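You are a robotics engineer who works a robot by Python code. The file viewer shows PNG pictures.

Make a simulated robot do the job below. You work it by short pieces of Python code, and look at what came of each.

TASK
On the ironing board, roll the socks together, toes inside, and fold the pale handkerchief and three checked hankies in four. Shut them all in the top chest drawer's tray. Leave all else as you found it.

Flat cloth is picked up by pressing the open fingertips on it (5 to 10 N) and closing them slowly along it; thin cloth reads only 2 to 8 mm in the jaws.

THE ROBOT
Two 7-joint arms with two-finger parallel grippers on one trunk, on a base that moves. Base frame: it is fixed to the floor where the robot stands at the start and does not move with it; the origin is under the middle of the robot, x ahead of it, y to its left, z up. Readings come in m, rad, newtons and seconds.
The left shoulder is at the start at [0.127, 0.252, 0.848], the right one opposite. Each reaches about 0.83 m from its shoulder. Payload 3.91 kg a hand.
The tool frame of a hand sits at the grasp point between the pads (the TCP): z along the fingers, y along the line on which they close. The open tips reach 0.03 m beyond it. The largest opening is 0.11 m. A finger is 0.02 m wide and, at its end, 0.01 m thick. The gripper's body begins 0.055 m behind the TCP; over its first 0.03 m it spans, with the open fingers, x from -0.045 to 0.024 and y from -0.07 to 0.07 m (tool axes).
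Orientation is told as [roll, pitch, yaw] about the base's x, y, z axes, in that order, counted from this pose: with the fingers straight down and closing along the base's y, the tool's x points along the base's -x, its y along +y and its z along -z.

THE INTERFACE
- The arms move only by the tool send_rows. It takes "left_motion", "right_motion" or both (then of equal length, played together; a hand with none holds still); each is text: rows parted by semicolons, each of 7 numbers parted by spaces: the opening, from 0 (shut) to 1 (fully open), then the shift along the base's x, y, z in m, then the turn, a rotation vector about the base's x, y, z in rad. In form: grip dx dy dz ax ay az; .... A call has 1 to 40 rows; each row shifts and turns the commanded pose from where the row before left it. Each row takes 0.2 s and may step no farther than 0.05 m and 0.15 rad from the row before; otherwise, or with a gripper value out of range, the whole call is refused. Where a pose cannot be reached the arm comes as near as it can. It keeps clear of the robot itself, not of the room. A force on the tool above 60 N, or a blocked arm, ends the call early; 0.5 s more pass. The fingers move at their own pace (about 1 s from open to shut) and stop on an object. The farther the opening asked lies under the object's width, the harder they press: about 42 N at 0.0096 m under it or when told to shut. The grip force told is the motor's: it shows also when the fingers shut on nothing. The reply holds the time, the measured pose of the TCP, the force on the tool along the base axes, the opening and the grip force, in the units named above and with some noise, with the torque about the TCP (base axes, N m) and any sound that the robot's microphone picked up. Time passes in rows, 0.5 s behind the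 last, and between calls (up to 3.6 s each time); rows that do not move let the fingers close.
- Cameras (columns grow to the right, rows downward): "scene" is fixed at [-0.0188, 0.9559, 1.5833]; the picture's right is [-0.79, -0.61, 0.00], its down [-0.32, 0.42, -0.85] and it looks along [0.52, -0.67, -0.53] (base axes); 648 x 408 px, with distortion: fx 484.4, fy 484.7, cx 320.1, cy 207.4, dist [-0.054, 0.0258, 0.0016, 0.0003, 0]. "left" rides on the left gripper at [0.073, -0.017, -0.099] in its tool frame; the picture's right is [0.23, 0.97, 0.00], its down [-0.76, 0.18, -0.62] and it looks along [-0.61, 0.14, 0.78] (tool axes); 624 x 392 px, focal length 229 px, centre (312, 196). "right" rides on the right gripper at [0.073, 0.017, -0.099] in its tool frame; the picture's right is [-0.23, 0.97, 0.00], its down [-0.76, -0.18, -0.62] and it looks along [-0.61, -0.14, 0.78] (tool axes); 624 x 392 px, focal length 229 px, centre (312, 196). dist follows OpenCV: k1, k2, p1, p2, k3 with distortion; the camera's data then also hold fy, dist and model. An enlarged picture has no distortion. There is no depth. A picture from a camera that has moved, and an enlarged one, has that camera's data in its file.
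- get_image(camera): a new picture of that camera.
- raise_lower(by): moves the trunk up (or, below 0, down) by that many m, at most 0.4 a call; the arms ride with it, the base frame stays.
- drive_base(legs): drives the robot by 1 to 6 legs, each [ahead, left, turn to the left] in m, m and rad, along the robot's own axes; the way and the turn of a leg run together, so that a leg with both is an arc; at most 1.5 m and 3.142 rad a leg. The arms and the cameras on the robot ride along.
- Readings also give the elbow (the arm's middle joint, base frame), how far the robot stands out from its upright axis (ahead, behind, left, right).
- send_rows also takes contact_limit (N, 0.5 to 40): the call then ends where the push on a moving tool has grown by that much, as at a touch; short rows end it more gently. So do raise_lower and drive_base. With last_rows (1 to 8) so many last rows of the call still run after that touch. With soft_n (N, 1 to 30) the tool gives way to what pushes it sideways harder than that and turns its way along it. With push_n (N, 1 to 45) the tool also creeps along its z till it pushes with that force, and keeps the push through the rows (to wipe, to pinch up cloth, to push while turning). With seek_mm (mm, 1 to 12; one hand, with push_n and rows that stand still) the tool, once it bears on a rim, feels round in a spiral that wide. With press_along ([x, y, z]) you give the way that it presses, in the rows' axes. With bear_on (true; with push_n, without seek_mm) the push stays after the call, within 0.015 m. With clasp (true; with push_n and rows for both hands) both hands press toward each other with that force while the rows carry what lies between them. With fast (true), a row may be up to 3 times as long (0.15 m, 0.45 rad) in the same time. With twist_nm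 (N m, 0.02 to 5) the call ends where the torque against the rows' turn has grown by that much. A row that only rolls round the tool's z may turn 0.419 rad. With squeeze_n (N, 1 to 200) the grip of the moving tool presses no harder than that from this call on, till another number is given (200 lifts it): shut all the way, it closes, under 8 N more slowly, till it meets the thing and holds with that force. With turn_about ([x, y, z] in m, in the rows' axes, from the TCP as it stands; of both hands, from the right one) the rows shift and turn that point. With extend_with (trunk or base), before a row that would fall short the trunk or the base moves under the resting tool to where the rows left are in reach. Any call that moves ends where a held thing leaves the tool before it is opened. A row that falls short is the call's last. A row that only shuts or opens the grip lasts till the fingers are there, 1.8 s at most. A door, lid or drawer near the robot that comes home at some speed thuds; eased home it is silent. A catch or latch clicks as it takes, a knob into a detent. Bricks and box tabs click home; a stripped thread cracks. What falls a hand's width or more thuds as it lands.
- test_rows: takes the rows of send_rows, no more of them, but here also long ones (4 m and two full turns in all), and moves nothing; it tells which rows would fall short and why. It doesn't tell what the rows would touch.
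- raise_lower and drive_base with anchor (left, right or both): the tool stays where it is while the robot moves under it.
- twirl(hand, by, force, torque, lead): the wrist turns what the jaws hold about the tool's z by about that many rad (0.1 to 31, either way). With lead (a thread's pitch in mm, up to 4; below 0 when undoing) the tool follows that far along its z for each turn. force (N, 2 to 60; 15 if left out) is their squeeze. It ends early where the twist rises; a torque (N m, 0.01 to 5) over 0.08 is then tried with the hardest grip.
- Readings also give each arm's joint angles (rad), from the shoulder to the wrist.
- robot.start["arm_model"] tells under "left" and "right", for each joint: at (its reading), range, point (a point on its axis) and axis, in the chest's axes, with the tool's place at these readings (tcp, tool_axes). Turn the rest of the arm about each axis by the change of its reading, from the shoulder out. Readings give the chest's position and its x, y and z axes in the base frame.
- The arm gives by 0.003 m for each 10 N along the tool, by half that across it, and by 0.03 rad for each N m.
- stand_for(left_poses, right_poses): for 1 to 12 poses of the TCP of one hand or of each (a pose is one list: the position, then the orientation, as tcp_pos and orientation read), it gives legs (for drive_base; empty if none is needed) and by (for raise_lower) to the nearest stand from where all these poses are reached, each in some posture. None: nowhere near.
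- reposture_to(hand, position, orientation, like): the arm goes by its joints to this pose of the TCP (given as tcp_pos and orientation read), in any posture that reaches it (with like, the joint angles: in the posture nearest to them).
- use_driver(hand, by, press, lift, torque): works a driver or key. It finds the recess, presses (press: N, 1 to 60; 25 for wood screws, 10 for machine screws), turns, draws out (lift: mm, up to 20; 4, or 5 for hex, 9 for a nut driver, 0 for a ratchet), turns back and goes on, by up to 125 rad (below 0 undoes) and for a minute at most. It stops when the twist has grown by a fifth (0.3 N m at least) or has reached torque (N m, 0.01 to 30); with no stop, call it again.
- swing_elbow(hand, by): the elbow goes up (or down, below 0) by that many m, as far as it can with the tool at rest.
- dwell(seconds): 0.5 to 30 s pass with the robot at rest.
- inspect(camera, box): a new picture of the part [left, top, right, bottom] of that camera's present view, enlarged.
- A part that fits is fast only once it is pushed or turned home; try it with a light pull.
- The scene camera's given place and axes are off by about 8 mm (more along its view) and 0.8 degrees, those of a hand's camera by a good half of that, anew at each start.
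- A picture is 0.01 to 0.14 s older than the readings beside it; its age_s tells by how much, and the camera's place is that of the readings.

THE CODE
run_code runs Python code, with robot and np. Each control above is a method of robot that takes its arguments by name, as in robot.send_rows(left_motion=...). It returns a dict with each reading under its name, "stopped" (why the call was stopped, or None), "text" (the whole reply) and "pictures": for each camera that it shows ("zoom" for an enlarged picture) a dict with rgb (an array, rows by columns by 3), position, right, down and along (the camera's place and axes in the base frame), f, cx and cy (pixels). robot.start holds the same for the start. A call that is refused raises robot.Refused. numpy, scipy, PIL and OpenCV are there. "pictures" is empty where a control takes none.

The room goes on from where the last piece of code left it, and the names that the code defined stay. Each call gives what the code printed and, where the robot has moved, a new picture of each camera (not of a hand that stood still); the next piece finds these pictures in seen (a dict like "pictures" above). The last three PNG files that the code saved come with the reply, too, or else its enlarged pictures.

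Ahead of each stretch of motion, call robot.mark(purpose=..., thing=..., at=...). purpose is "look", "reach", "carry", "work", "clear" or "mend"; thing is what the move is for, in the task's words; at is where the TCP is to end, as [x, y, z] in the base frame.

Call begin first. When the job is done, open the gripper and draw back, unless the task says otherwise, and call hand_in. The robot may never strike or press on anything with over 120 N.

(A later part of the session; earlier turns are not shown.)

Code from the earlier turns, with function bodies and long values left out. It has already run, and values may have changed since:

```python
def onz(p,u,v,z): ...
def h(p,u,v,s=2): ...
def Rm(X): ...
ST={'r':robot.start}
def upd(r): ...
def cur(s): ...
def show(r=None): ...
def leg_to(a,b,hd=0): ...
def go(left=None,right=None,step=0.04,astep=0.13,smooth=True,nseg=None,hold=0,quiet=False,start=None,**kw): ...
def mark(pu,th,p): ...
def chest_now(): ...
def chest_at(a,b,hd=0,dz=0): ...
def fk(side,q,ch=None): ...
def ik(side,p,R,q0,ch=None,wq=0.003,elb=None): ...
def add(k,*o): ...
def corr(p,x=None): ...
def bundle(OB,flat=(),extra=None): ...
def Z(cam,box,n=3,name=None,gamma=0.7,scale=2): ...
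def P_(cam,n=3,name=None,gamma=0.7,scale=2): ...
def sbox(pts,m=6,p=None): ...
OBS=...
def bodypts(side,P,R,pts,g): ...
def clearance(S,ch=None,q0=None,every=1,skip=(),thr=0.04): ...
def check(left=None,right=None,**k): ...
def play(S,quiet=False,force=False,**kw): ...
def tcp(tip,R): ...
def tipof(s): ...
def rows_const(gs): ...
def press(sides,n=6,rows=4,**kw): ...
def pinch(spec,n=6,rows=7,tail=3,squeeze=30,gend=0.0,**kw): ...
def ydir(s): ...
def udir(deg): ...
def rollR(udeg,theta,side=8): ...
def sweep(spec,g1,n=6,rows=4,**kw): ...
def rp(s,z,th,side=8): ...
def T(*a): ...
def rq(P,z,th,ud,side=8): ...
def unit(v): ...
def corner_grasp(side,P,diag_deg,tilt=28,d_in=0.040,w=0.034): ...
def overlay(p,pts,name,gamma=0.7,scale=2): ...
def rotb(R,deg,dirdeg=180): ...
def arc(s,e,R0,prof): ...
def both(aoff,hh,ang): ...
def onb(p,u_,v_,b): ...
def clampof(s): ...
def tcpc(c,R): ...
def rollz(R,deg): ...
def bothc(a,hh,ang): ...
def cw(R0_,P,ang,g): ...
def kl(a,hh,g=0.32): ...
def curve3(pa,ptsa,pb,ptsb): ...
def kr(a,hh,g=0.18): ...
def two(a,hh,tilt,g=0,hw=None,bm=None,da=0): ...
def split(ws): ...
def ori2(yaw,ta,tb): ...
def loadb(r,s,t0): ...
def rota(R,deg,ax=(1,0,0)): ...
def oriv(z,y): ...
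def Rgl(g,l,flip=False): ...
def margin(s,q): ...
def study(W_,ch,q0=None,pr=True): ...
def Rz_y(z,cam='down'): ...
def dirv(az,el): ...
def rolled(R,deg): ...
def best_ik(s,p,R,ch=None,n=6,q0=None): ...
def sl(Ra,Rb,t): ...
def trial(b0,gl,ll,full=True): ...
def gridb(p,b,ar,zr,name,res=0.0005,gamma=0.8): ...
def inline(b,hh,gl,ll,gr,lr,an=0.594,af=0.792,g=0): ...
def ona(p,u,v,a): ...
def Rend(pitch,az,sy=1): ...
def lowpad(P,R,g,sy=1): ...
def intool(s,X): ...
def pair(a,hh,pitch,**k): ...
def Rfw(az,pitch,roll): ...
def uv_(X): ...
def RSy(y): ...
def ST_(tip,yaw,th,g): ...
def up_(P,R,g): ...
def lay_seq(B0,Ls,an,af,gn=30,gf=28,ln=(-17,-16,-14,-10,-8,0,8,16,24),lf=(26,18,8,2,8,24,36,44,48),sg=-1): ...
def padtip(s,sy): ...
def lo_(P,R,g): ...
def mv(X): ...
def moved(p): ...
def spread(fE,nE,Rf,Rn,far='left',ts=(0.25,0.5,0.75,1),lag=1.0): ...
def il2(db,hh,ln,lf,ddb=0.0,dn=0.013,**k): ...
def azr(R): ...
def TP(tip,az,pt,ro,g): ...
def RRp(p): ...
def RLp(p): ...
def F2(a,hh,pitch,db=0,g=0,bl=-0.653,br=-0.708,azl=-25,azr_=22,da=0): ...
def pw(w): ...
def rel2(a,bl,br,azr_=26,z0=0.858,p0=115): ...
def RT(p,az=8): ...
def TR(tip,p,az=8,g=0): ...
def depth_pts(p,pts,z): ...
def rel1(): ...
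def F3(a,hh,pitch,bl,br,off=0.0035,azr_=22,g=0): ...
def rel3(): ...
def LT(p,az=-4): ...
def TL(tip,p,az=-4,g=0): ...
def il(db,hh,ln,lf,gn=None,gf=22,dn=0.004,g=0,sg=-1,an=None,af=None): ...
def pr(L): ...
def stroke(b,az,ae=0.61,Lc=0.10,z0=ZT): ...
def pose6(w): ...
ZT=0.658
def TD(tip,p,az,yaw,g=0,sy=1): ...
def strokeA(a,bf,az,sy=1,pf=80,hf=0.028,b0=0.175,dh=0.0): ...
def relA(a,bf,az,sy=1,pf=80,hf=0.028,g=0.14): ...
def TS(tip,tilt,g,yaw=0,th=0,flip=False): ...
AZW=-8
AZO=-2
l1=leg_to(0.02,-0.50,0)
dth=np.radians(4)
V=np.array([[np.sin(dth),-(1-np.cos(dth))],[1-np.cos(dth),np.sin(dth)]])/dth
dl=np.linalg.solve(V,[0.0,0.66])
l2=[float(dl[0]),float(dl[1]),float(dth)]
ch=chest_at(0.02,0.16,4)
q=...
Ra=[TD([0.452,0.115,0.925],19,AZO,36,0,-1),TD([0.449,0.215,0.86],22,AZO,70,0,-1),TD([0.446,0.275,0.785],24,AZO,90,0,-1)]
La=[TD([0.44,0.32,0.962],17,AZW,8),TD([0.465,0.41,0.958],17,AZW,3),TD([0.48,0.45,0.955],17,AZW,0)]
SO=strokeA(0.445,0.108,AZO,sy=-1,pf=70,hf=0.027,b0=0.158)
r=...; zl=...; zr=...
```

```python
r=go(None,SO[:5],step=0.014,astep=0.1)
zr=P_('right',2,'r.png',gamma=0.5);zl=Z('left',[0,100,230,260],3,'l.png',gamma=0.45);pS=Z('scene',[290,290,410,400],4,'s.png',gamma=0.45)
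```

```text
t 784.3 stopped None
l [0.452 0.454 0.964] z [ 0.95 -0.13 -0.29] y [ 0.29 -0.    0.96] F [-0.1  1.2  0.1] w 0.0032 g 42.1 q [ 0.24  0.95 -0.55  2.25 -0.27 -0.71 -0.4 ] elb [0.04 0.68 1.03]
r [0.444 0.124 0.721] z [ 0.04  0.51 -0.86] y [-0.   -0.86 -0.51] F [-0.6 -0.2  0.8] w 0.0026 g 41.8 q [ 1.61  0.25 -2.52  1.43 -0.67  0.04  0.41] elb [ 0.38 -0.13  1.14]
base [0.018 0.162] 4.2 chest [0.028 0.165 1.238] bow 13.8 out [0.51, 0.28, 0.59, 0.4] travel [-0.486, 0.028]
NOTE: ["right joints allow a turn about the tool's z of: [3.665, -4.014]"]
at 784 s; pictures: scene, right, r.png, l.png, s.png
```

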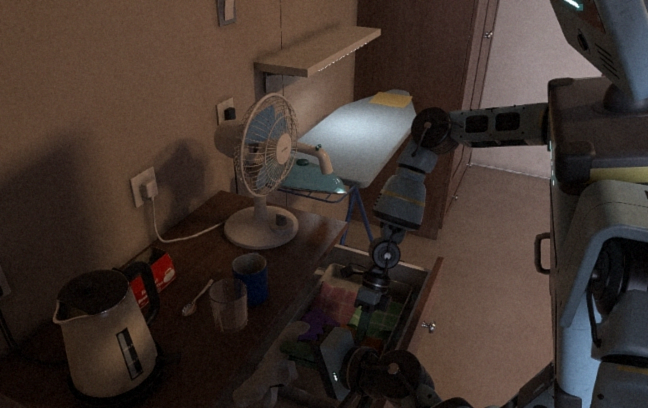

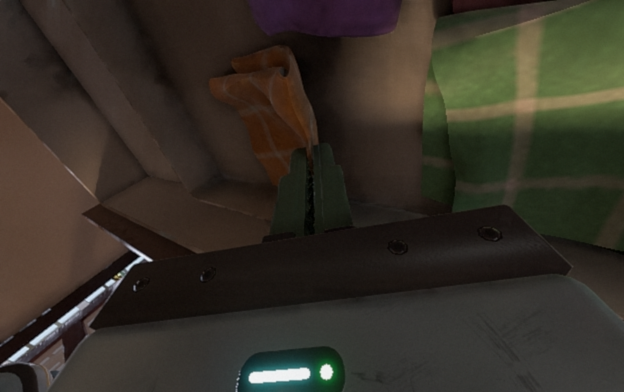

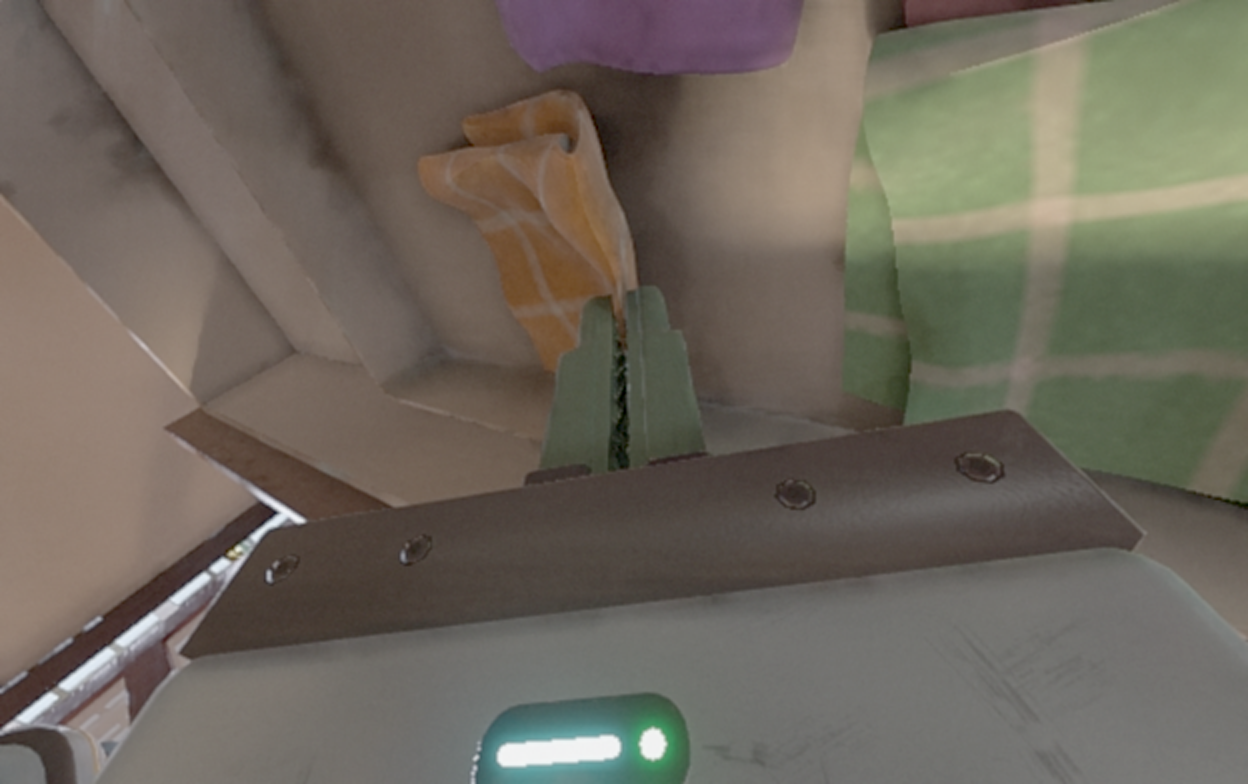

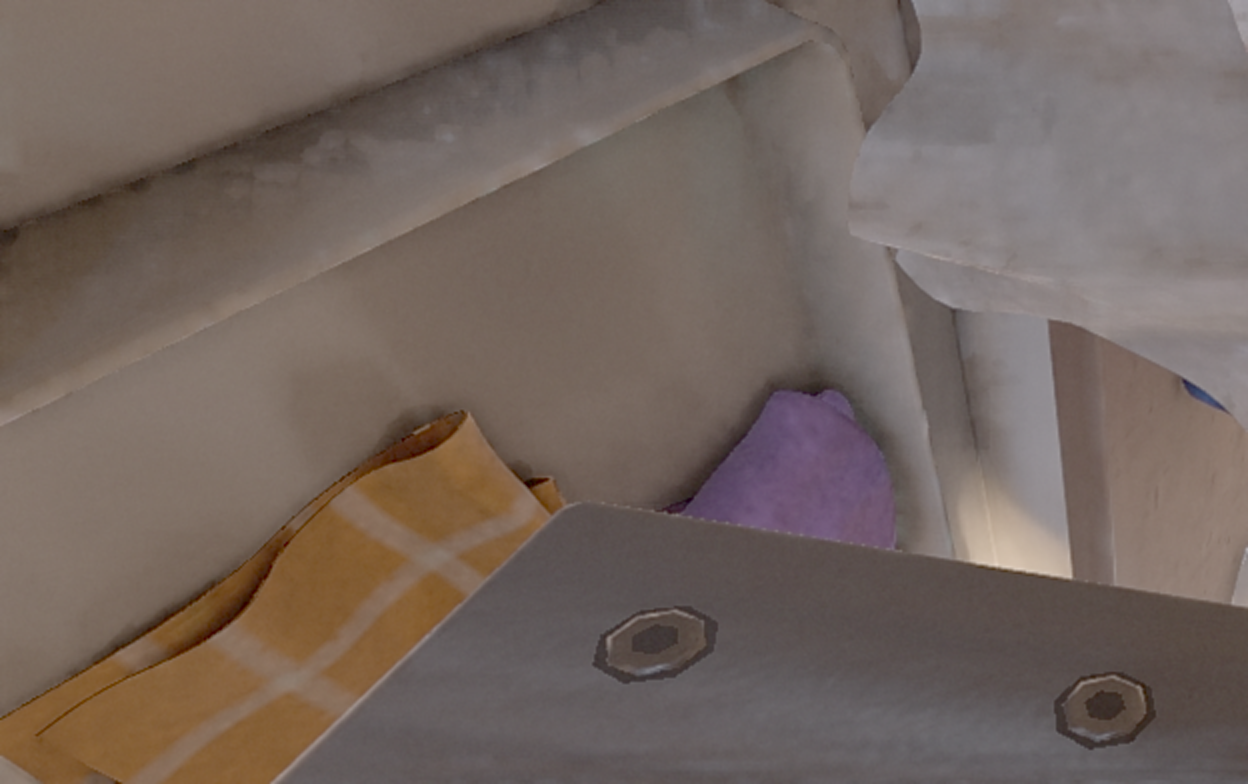

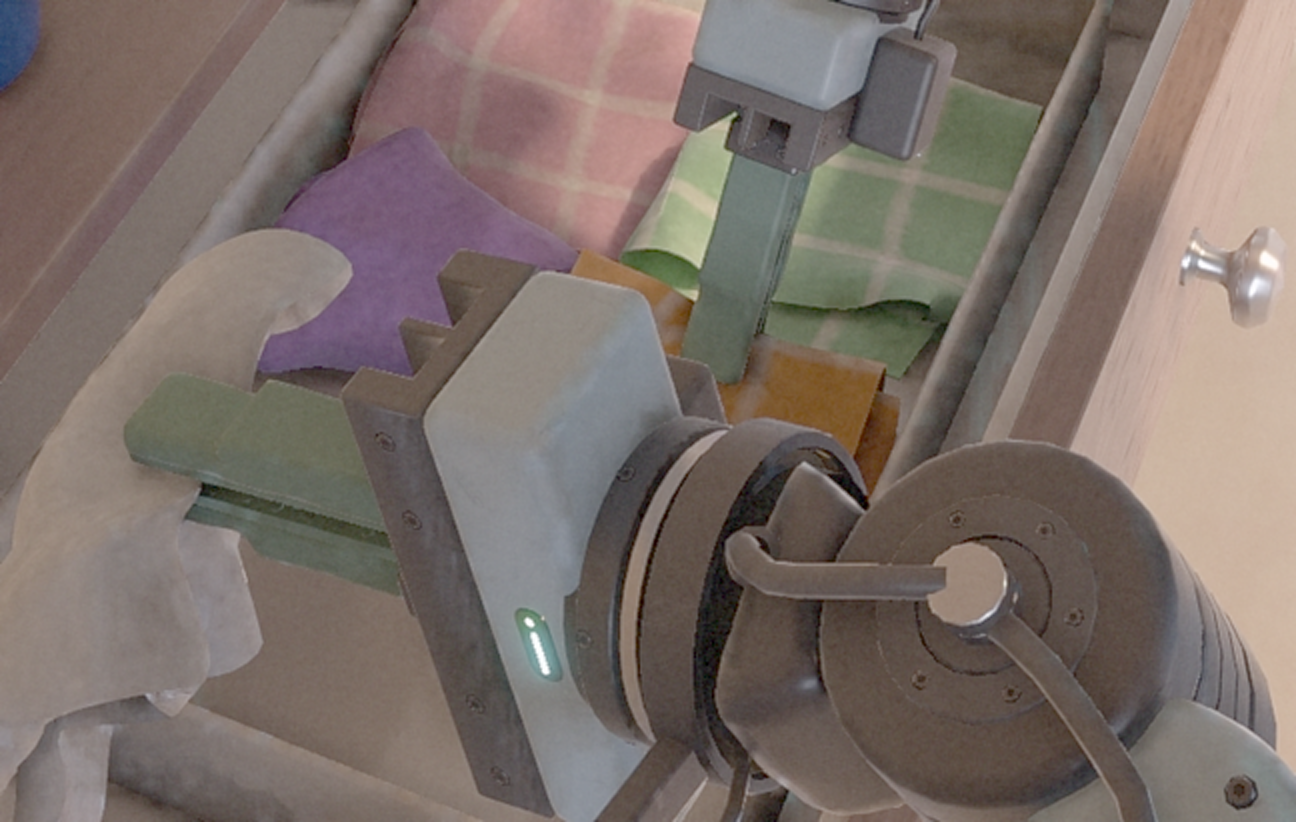

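```python
a_,bf=0.445,0.108
RO_=[TD([a_,bf,ZT+0.027],70,AZO,90,0.14,-1),TD([a_,bf-0.010,ZT+0.052],70,AZO,90,0.16,-1),TD([a_+0.003,bf-0.026,ZT+0.10],62,AZO,86,0.2,-1),TD([a_+0.005,bf-0.05,ZT+0.15],52,AZO,76,0.2,-1)]
if check(None,SO[5:]+RO_,step=0.012,astep=0.1):
    r=go(None,SO[5:],step=0.009,astep=0.08,quiet=True)
    mark('clear','orange checked hanky',RO_[-1][0])
    r=go(None,RO_,step=[0.02,0.012,0.025,0.03],nseg=[3,0,0,0])
    zr=P_('right',2,'r.png',gamma=0.5);zl=Z('left',[0,100,230,260],3,'l.png',gamma=0.45)
```

```text
TEST 17 rows: every row is in reach
right ik err 0.0007 q [ 1.69  0.79 -2.25  1.88 -2.1   0.22  1.71] elb [ 0.33 -0.29  1.18]
left ik err 0.0000 q [ 0.24  0.95 -0.54  2.25 -0.28 -0.71 -0.4 ] elb [0.04 0.68 1.03]
hands (0.285, 'body', 'body', 0)
near: {('right', 'rimN'): (0.025, 'body', 0), ('right', 'col1'): (0.016, 'fing', 4)}
t 788.8 stopped None
l [0.452 0.454 0.964] z [ 0.95 -0.13 -0.29] y [ 0.29 -0.    0.96] F [-0.1  1.  -0.2] w 0.0032 g 42.0 q [ 0.25  0.95 -0.54  2.26 -0.27 -0.72 -0.4 ] elb [0.04 0.68 1.03]
r [0.444 0.041 0.833] z [ 0.18  0.59 -0.79] y [-0.2  -0.76 -0.61] F [-0.4 -0.3  1.2] w 0.0218 g 0.0 q [ 1.54  0.86 -2.04  1.88 -2.    0.35  1.52] elb [ 0.31 -0.3   1.16]
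base [0.018 0.162] 4.2 chest [0.028 0.165 1.238] bow 13.9 out [0.48, 0.28, 0.59, 0.56] travel [-0.486, 0.028]
NOTE: ["right joints allow a turn about the tool's z of: [1.745, -5.585]"]
at 790 s; pictures: scene, right, r.png, l.png
```

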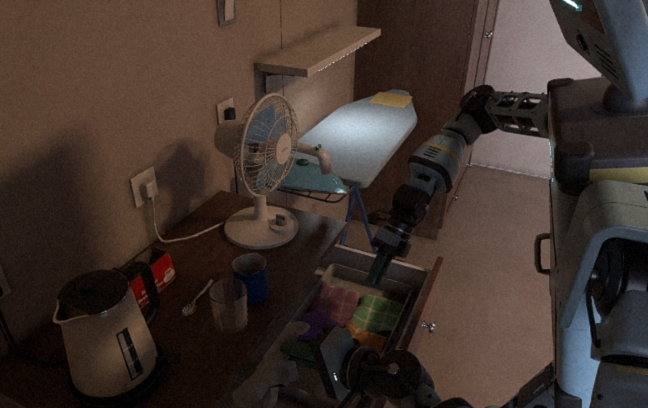

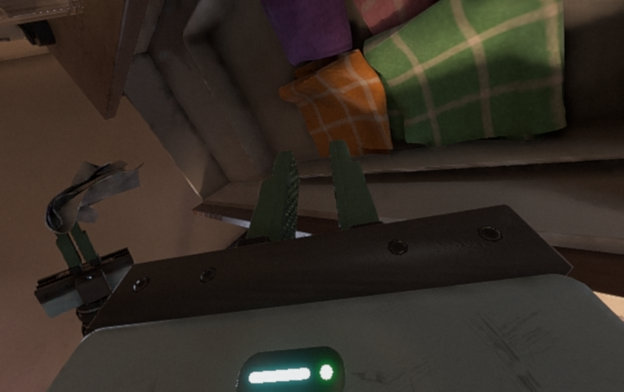

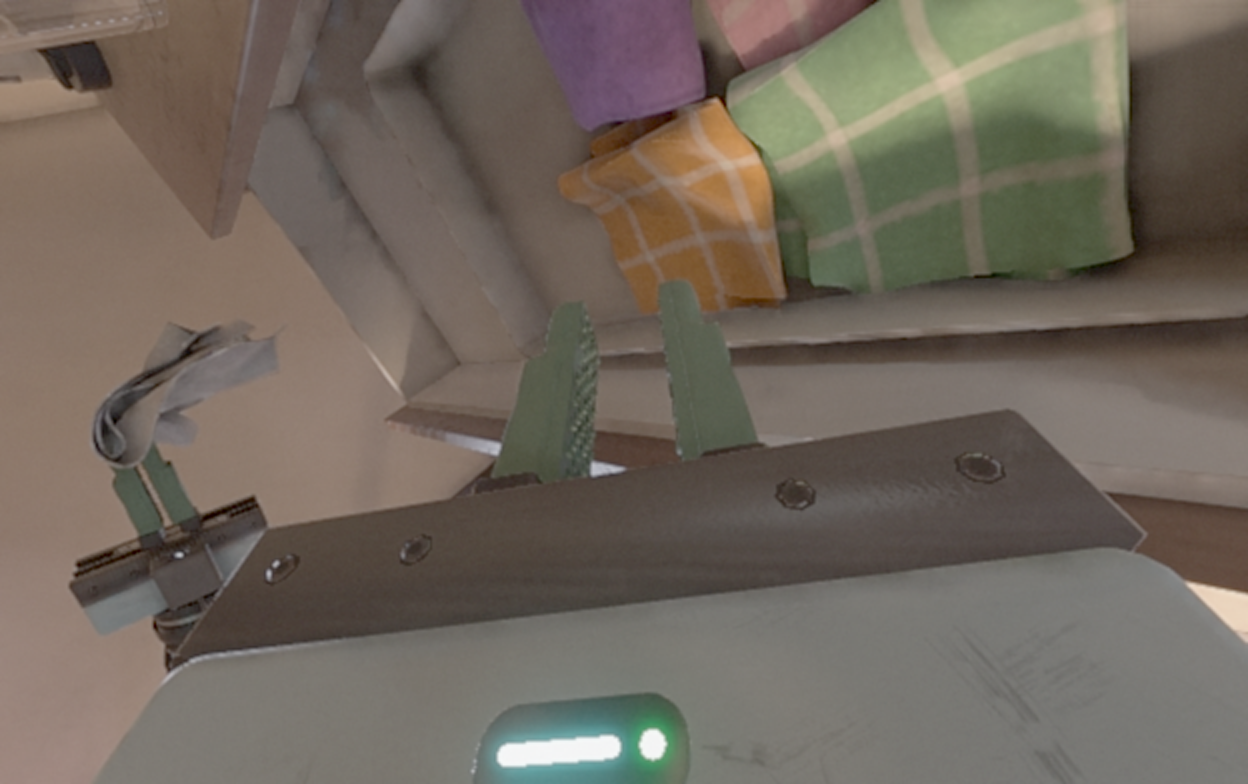

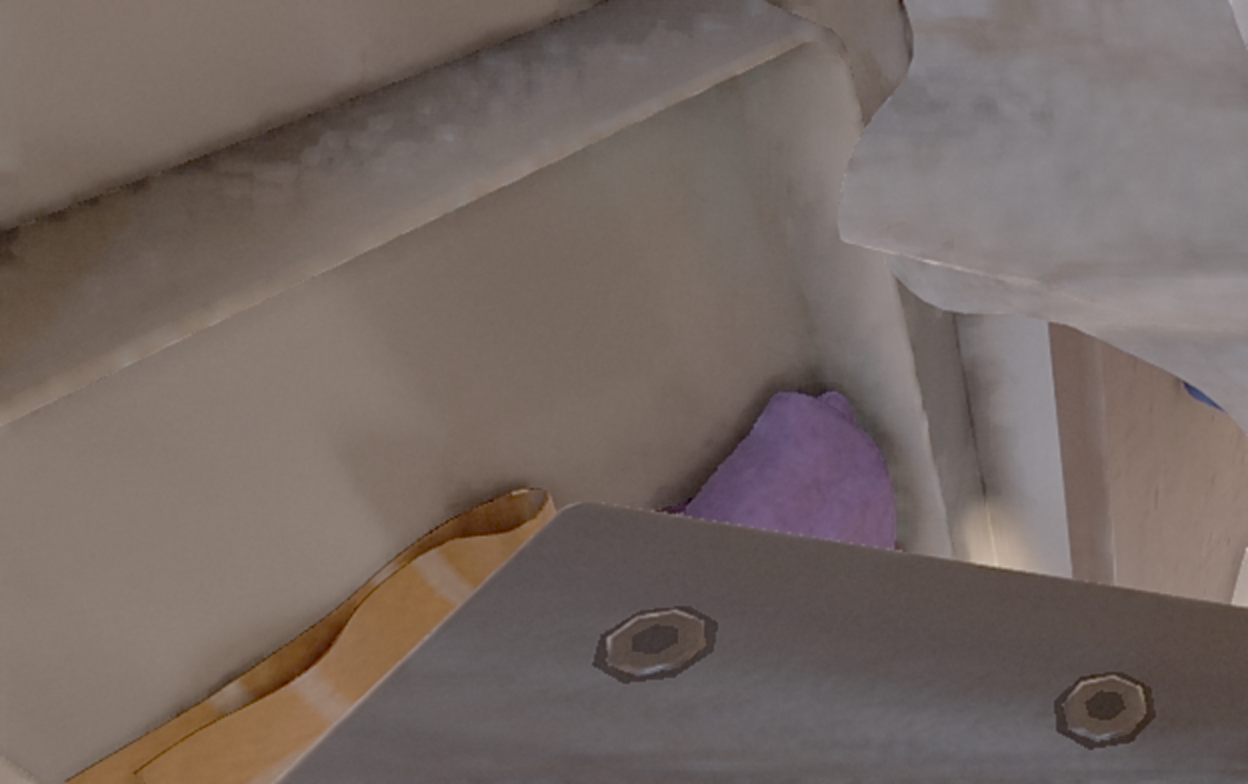

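```python
print(T(h(zr,560,183),h(zl,540,490)))
for uv in [(592,147),(560,183),(610,225),(645,305),(783,300),(718,100)]: print(uv,Rm(onz(zr,uv[0]/2,uv[1]/2,0.665)),Rm(onz(zr,uv[0]/2,uv[1]/2,0.68)))
z2=Z('right',[260,30,420,170],5,'zr.png',gamma=0.45)
z3=Z('right',[20,140,160,250],5,'zr2.png',gamma=0.45)
pL=P_('left',2,'l.png',gamma=0.5)
```

```text
(array([0.499, 0.219, 0.666]), [0.0049, 0.0049])
(592, 147) [0.504 0.176 0.665] [0.503 0.161 0.68 ]
(560, 183) [0.494 0.217 0.665] [0.494 0.2   0.68 ]
(610, 225) [0.457 0.189 0.665] [0.459 0.174 0.68 ]
(645, 305) [0.396 0.189 0.665] [0.402 0.174 0.68 ]
(783, 300) [0.385 0.084 0.665] [0.392 0.076 0.68 ]
(718, 100) [0.494 0.086 0.665] [0.494 0.078 0.68 ]
at 790 s; pictures: zr.png, zr2.png, l.png
```

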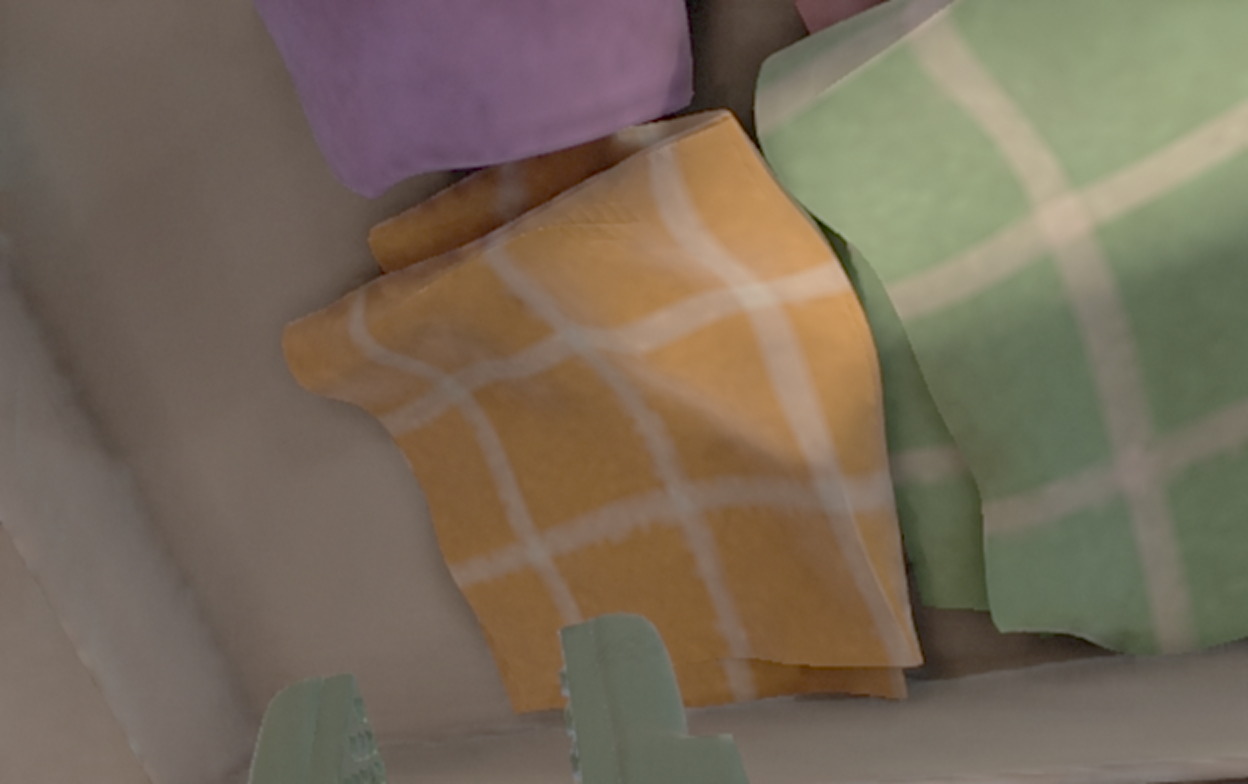

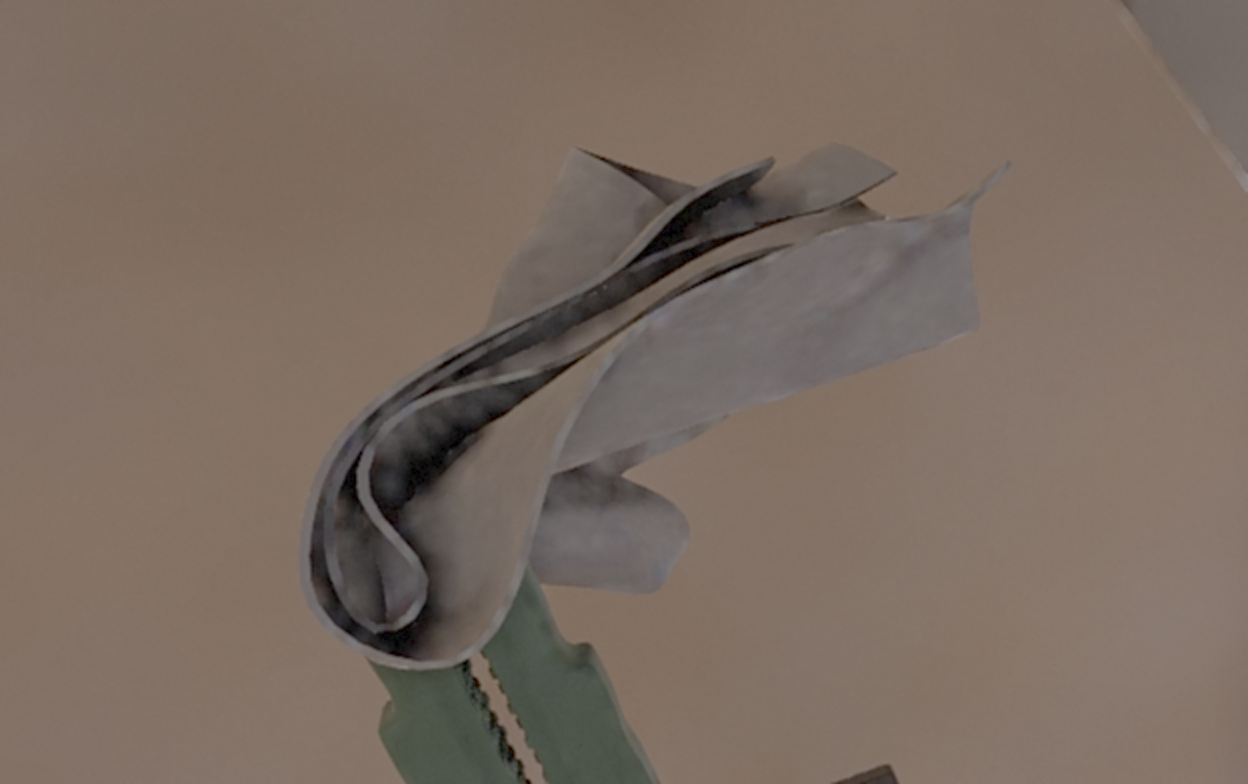

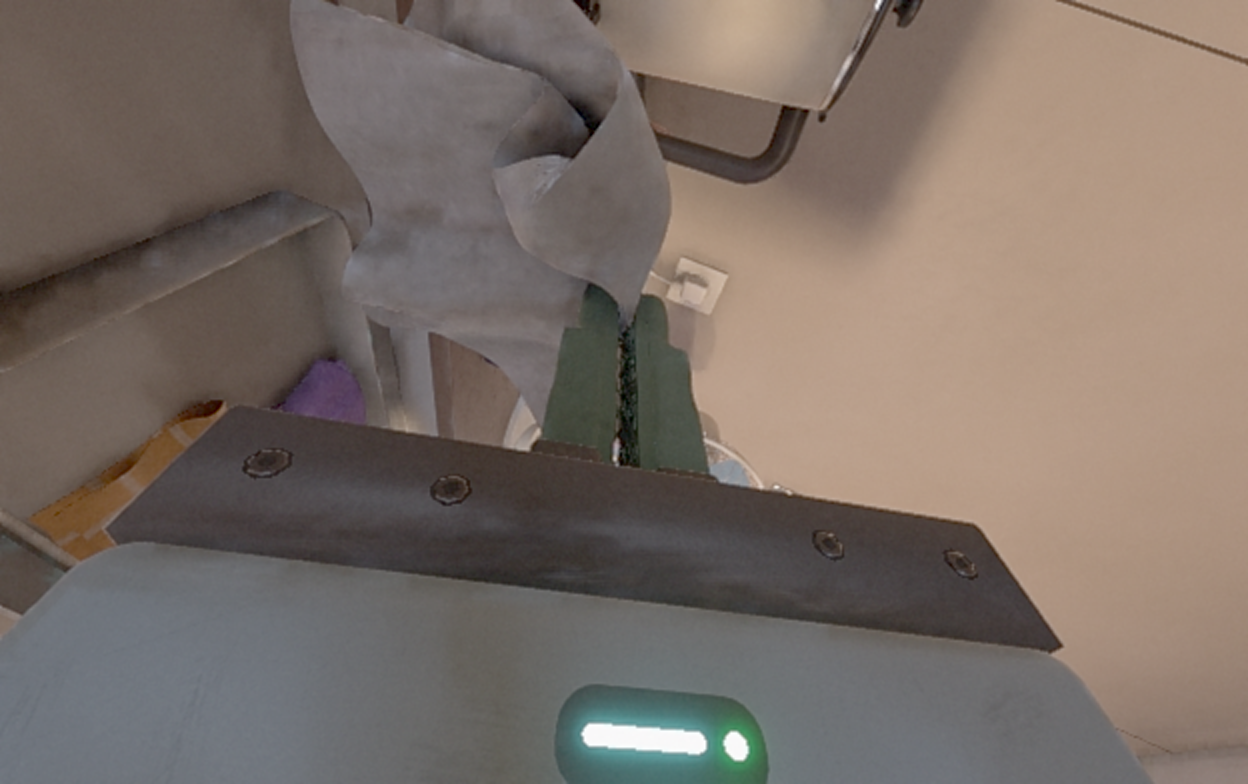

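```python
pS=Z('scene',[215,325,335,408],5,'s.png',gamma=0.42)
print(T(h(pL,345,285),h(z3,978,328)))
for uv in [(577,150),(690,530),(1010,162),(895,172),(772,158),(420,665)]:
    print(uv,onb(z3,uv[0]/2,uv[1]/2,0.51),onb(z3,uv[0]/2,uv[1]/2,0.40))
print(tipof('left'))
```

```text
(array([0.467, 0.426, 0.851]), [0.0033, 0.0033])
(577, 150) [0.538 0.51  0.88 ] [0.528 0.4   0.883]
(690, 530) [0.451 0.51  0.918] [0.459 0.4   0.914]
(1010, 162) [0.493 0.51  0.808] [0.492 0.4   0.825]
(895, 172) [0.503 0.51  0.831] [0.5   0.4   0.844]
(772, 158) [0.518 0.51  0.85 ] [0.513 0.4   0.859]
(420, 665) [0.454 0.51  0.972] [0.462 0.4   0.957]
[0.481 0.451 0.955]
at 790 s; pictures: s.png
```

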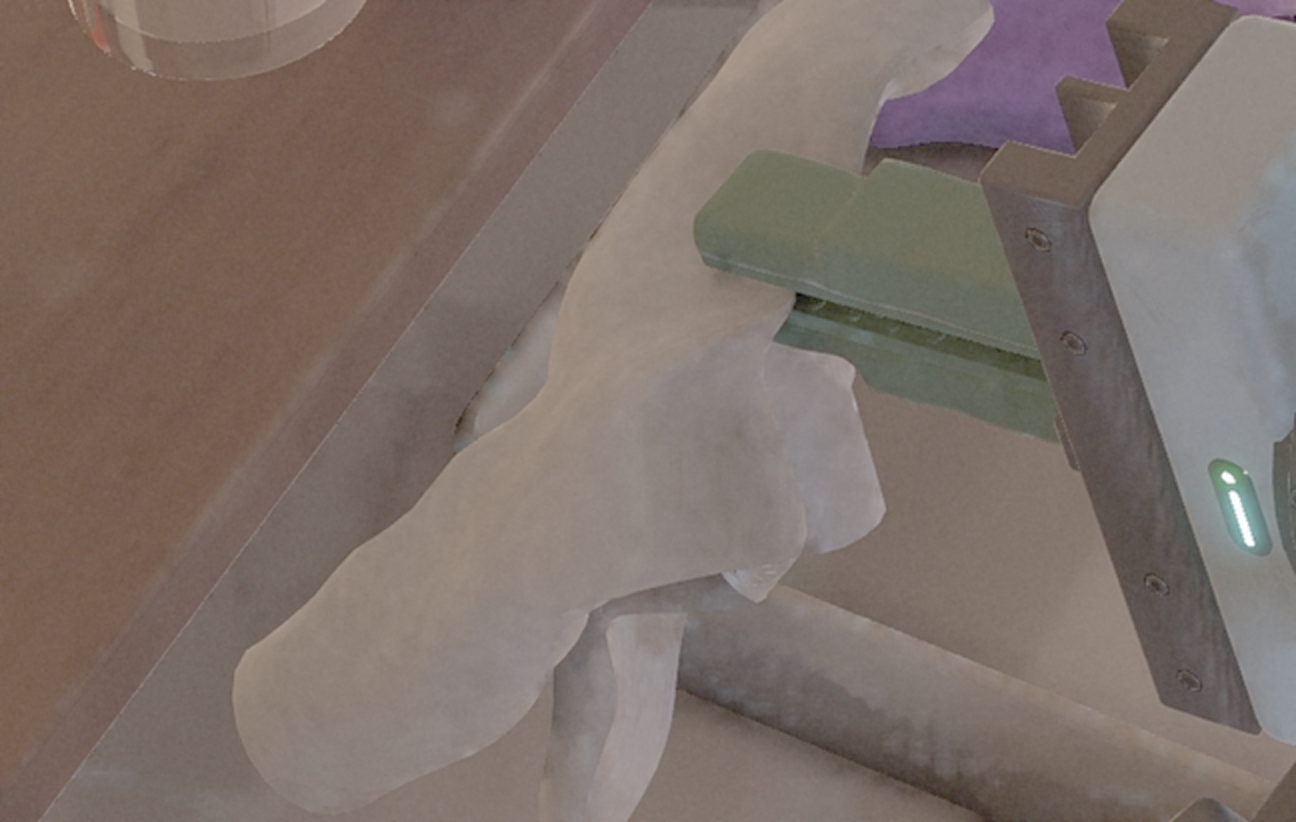

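```python
print(T(h(pS,238,670),h(z3,577,150)))
OBS['orange']=([0.386,0.08,0.658],[0.505,0.205,0.69])
bW=0.259
PA=[TL([0.505,0.36,0.935],18,AZW),TL([0.53,0.272,0.885],19,AZW),TL([0.545,bW,0.812],20,AZW),TL([0.577,bW,0.797],21,AZW)]
SW=[TL([0.552,bW,0.774],25,AZW),TL([0.522,bW,0.749],34,AZW),TL([0.494,bW,0.724],50,AZW),TL([0.471,bW,0.705],66,AZW),TL([0.455,bW,0.692],80,AZW)]
if check(PA+SW,None,step=[0.03,0.03,0.022,0.012]+[0.013]*5,astep=0.1):
    mark('carry','pale handkerchief',SW[-1][0])
    r=go(PA,None,step=[0.03,0.03,0.022,0.012],astep=0.1)
    zr=P_('right',2,'r.png',gamma=0.5);pL=P_('left',2,'l.png',gamma=0.45);pS=Z('scene',[245,300,375,408],4,'s.png',gamma=0.42)
```

```text
(array([0.542, 0.516, 0.881]), [0.0037, 0.0037])
TEST 30 rows: every row is in reach
left ik err 0.0000 q [ 0.67  0.24 -0.89  1.43  0.46 -1.32 -0.85] elb [0.18 0.48 0.94]
right ik err 0.0000 q [ 1.54  0.86 -2.04  1.88 -2.    0.35  1.52] elb [ 0.31 -0.3   1.16]
hands (0.163, 'body', 'fing', 12)
near: {('left', 'dfront'): (0.018, 'body', 24), ('left', 'dinner'): (0.022, 'body', 28), ('left', 'rimN'): (0.033, 'body', 24)}
t 793.0 stopped None
l [0.549 0.263 0.807] z [ 0.93 -0.14 -0.35] y [ 0.35 -0.    0.94] F [-0.6  0.9  0.2] w 0.0032 g 41.3 q [ 0.51  0.22 -0.82  1.48 -0.67 -0.6  -0.38] elb [0.13 0.48 0.92]
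r [0.444 0.041 0.832] z [ 0.18  0.59 -0.79] y [-0.19 -0.76 -0.61] F [-0.  -0.1  1. ] w 0.0218 g 0.1 q [ 1.54  0.86 -2.04  1.88 -1.99  0.34  1.51] elb [ 0.31 -0.3   1.16]
base [0.018 0.162] 4.2 chest [0.028 0.165 1.239] bow 13.7 out [0.57, 0.28, 0.38, 0.56] travel [-0.486, 0.028]
NOTE: ["left joints allow a turn about the tool's z of: [4.014, -1.396]"]
at 795 s; pictures: scene, left, r.png, l.png, s.png
```

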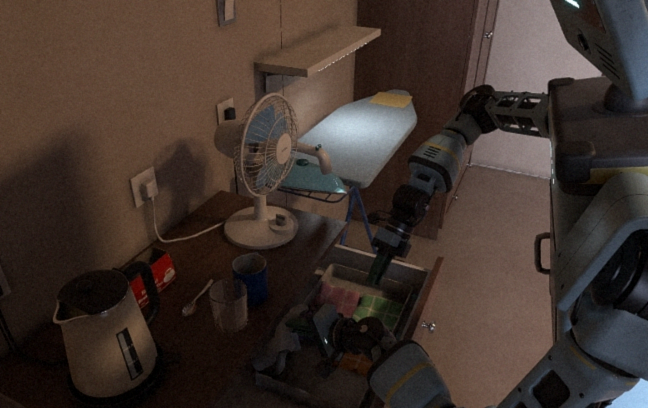

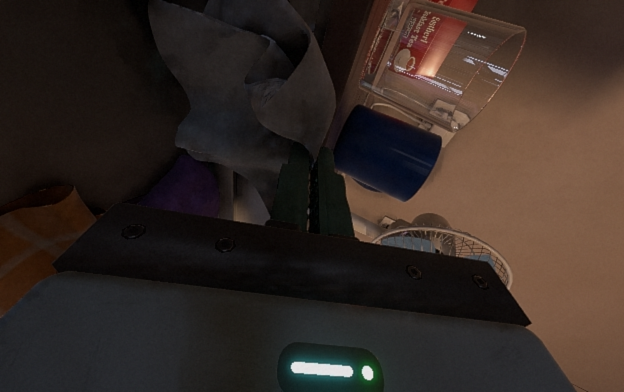

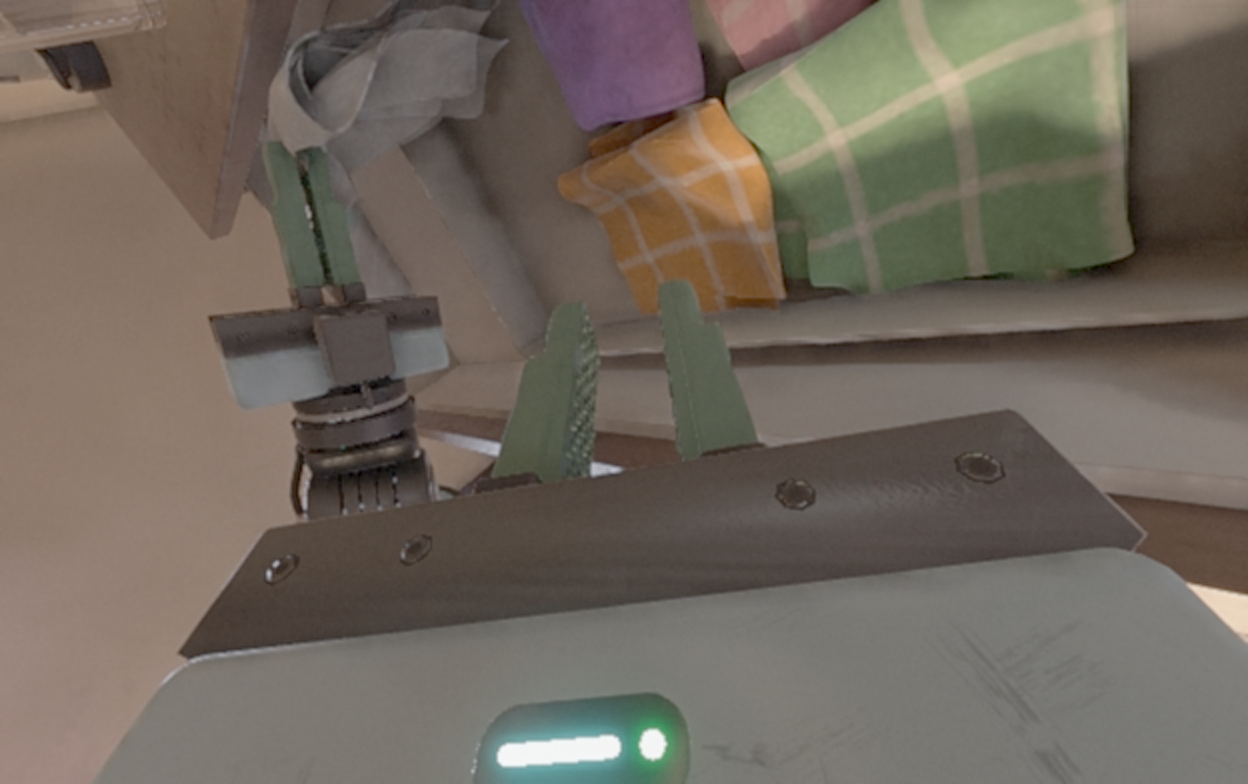

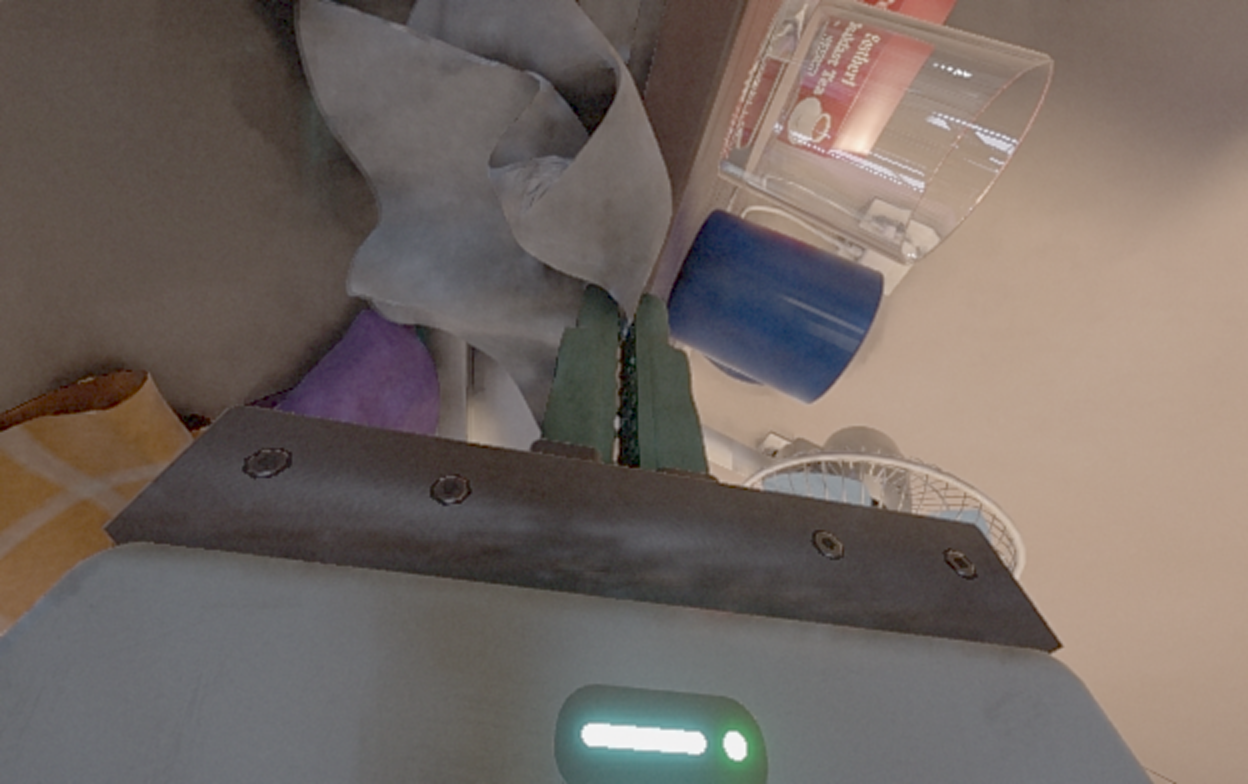

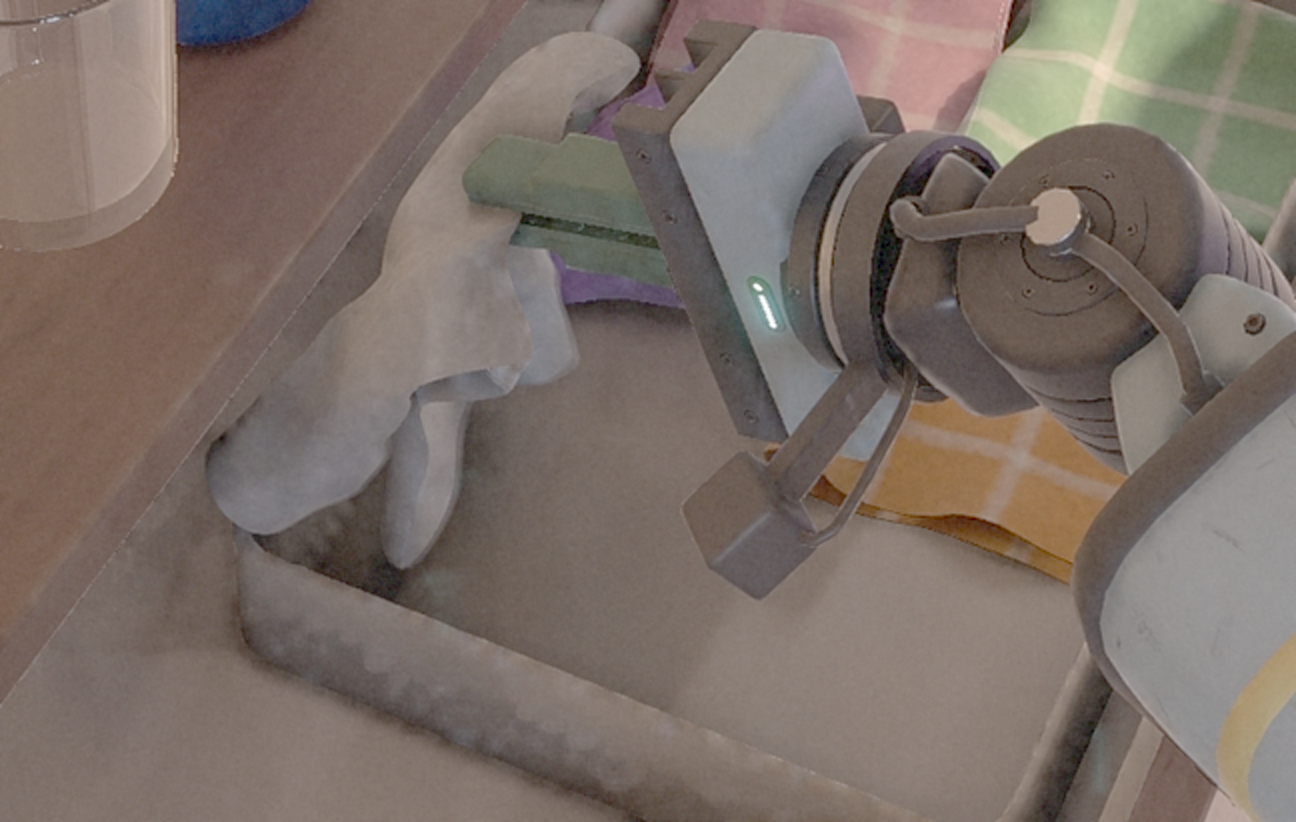

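```python
SW=[TL([0.552,0.254,0.774],25,AZW),TL([0.522,0.255,0.749],34,AZW),TL([0.494,0.258,0.724],50,AZW),TL([0.471,0.261,0.705],66,AZW),TL([0.455,0.262,0.692],80,AZW)]
r=go(SW[:4],None,step=0.012,astep=0.09)
zr=Z('right',[170,0,400,170],3,'r.png',gamma=0.45);pL=P_('left',2,'l.png',gamma=0.45);pS=Z('scene',[245,300,375,408],4,'s.png',gamma=0.42)
```

```text
t 798.7 stopped None
l [0.458 0.265 0.733] z [ 0.4  -0.14 -0.91] y [0.92 0.   0.4 ] F [0.1 1.1 0.6] w 0.0032 g 41.7 q [ 0.61  0.29 -0.92  1.55  0.26 -1.16 -0.76] elb [0.16 0.5  0.94]
r [0.444 0.041 0.832] z [ 0.18  0.59 -0.79] y [-0.19 -0.76 -0.61] F [-0.1 -0.2  1. ] w 0.0218 g 0.0 q [ 1.54  0.86 -2.04  1.88 -1.99  0.34  1.51] elb [ 0.31 -0.3   1.16]
base [0.018 0.162] 4.2 chest [0.028 0.165 1.239] bow 13.7 out [0.48, 0.28, 0.4, 0.56] travel [-0.486, 0.028]
NOTE: ["left joints allow a turn about the tool's z of: [3.665, -1.745]"]
at 799 s; pictures: scene, left, r.png, l.png, s.png
```

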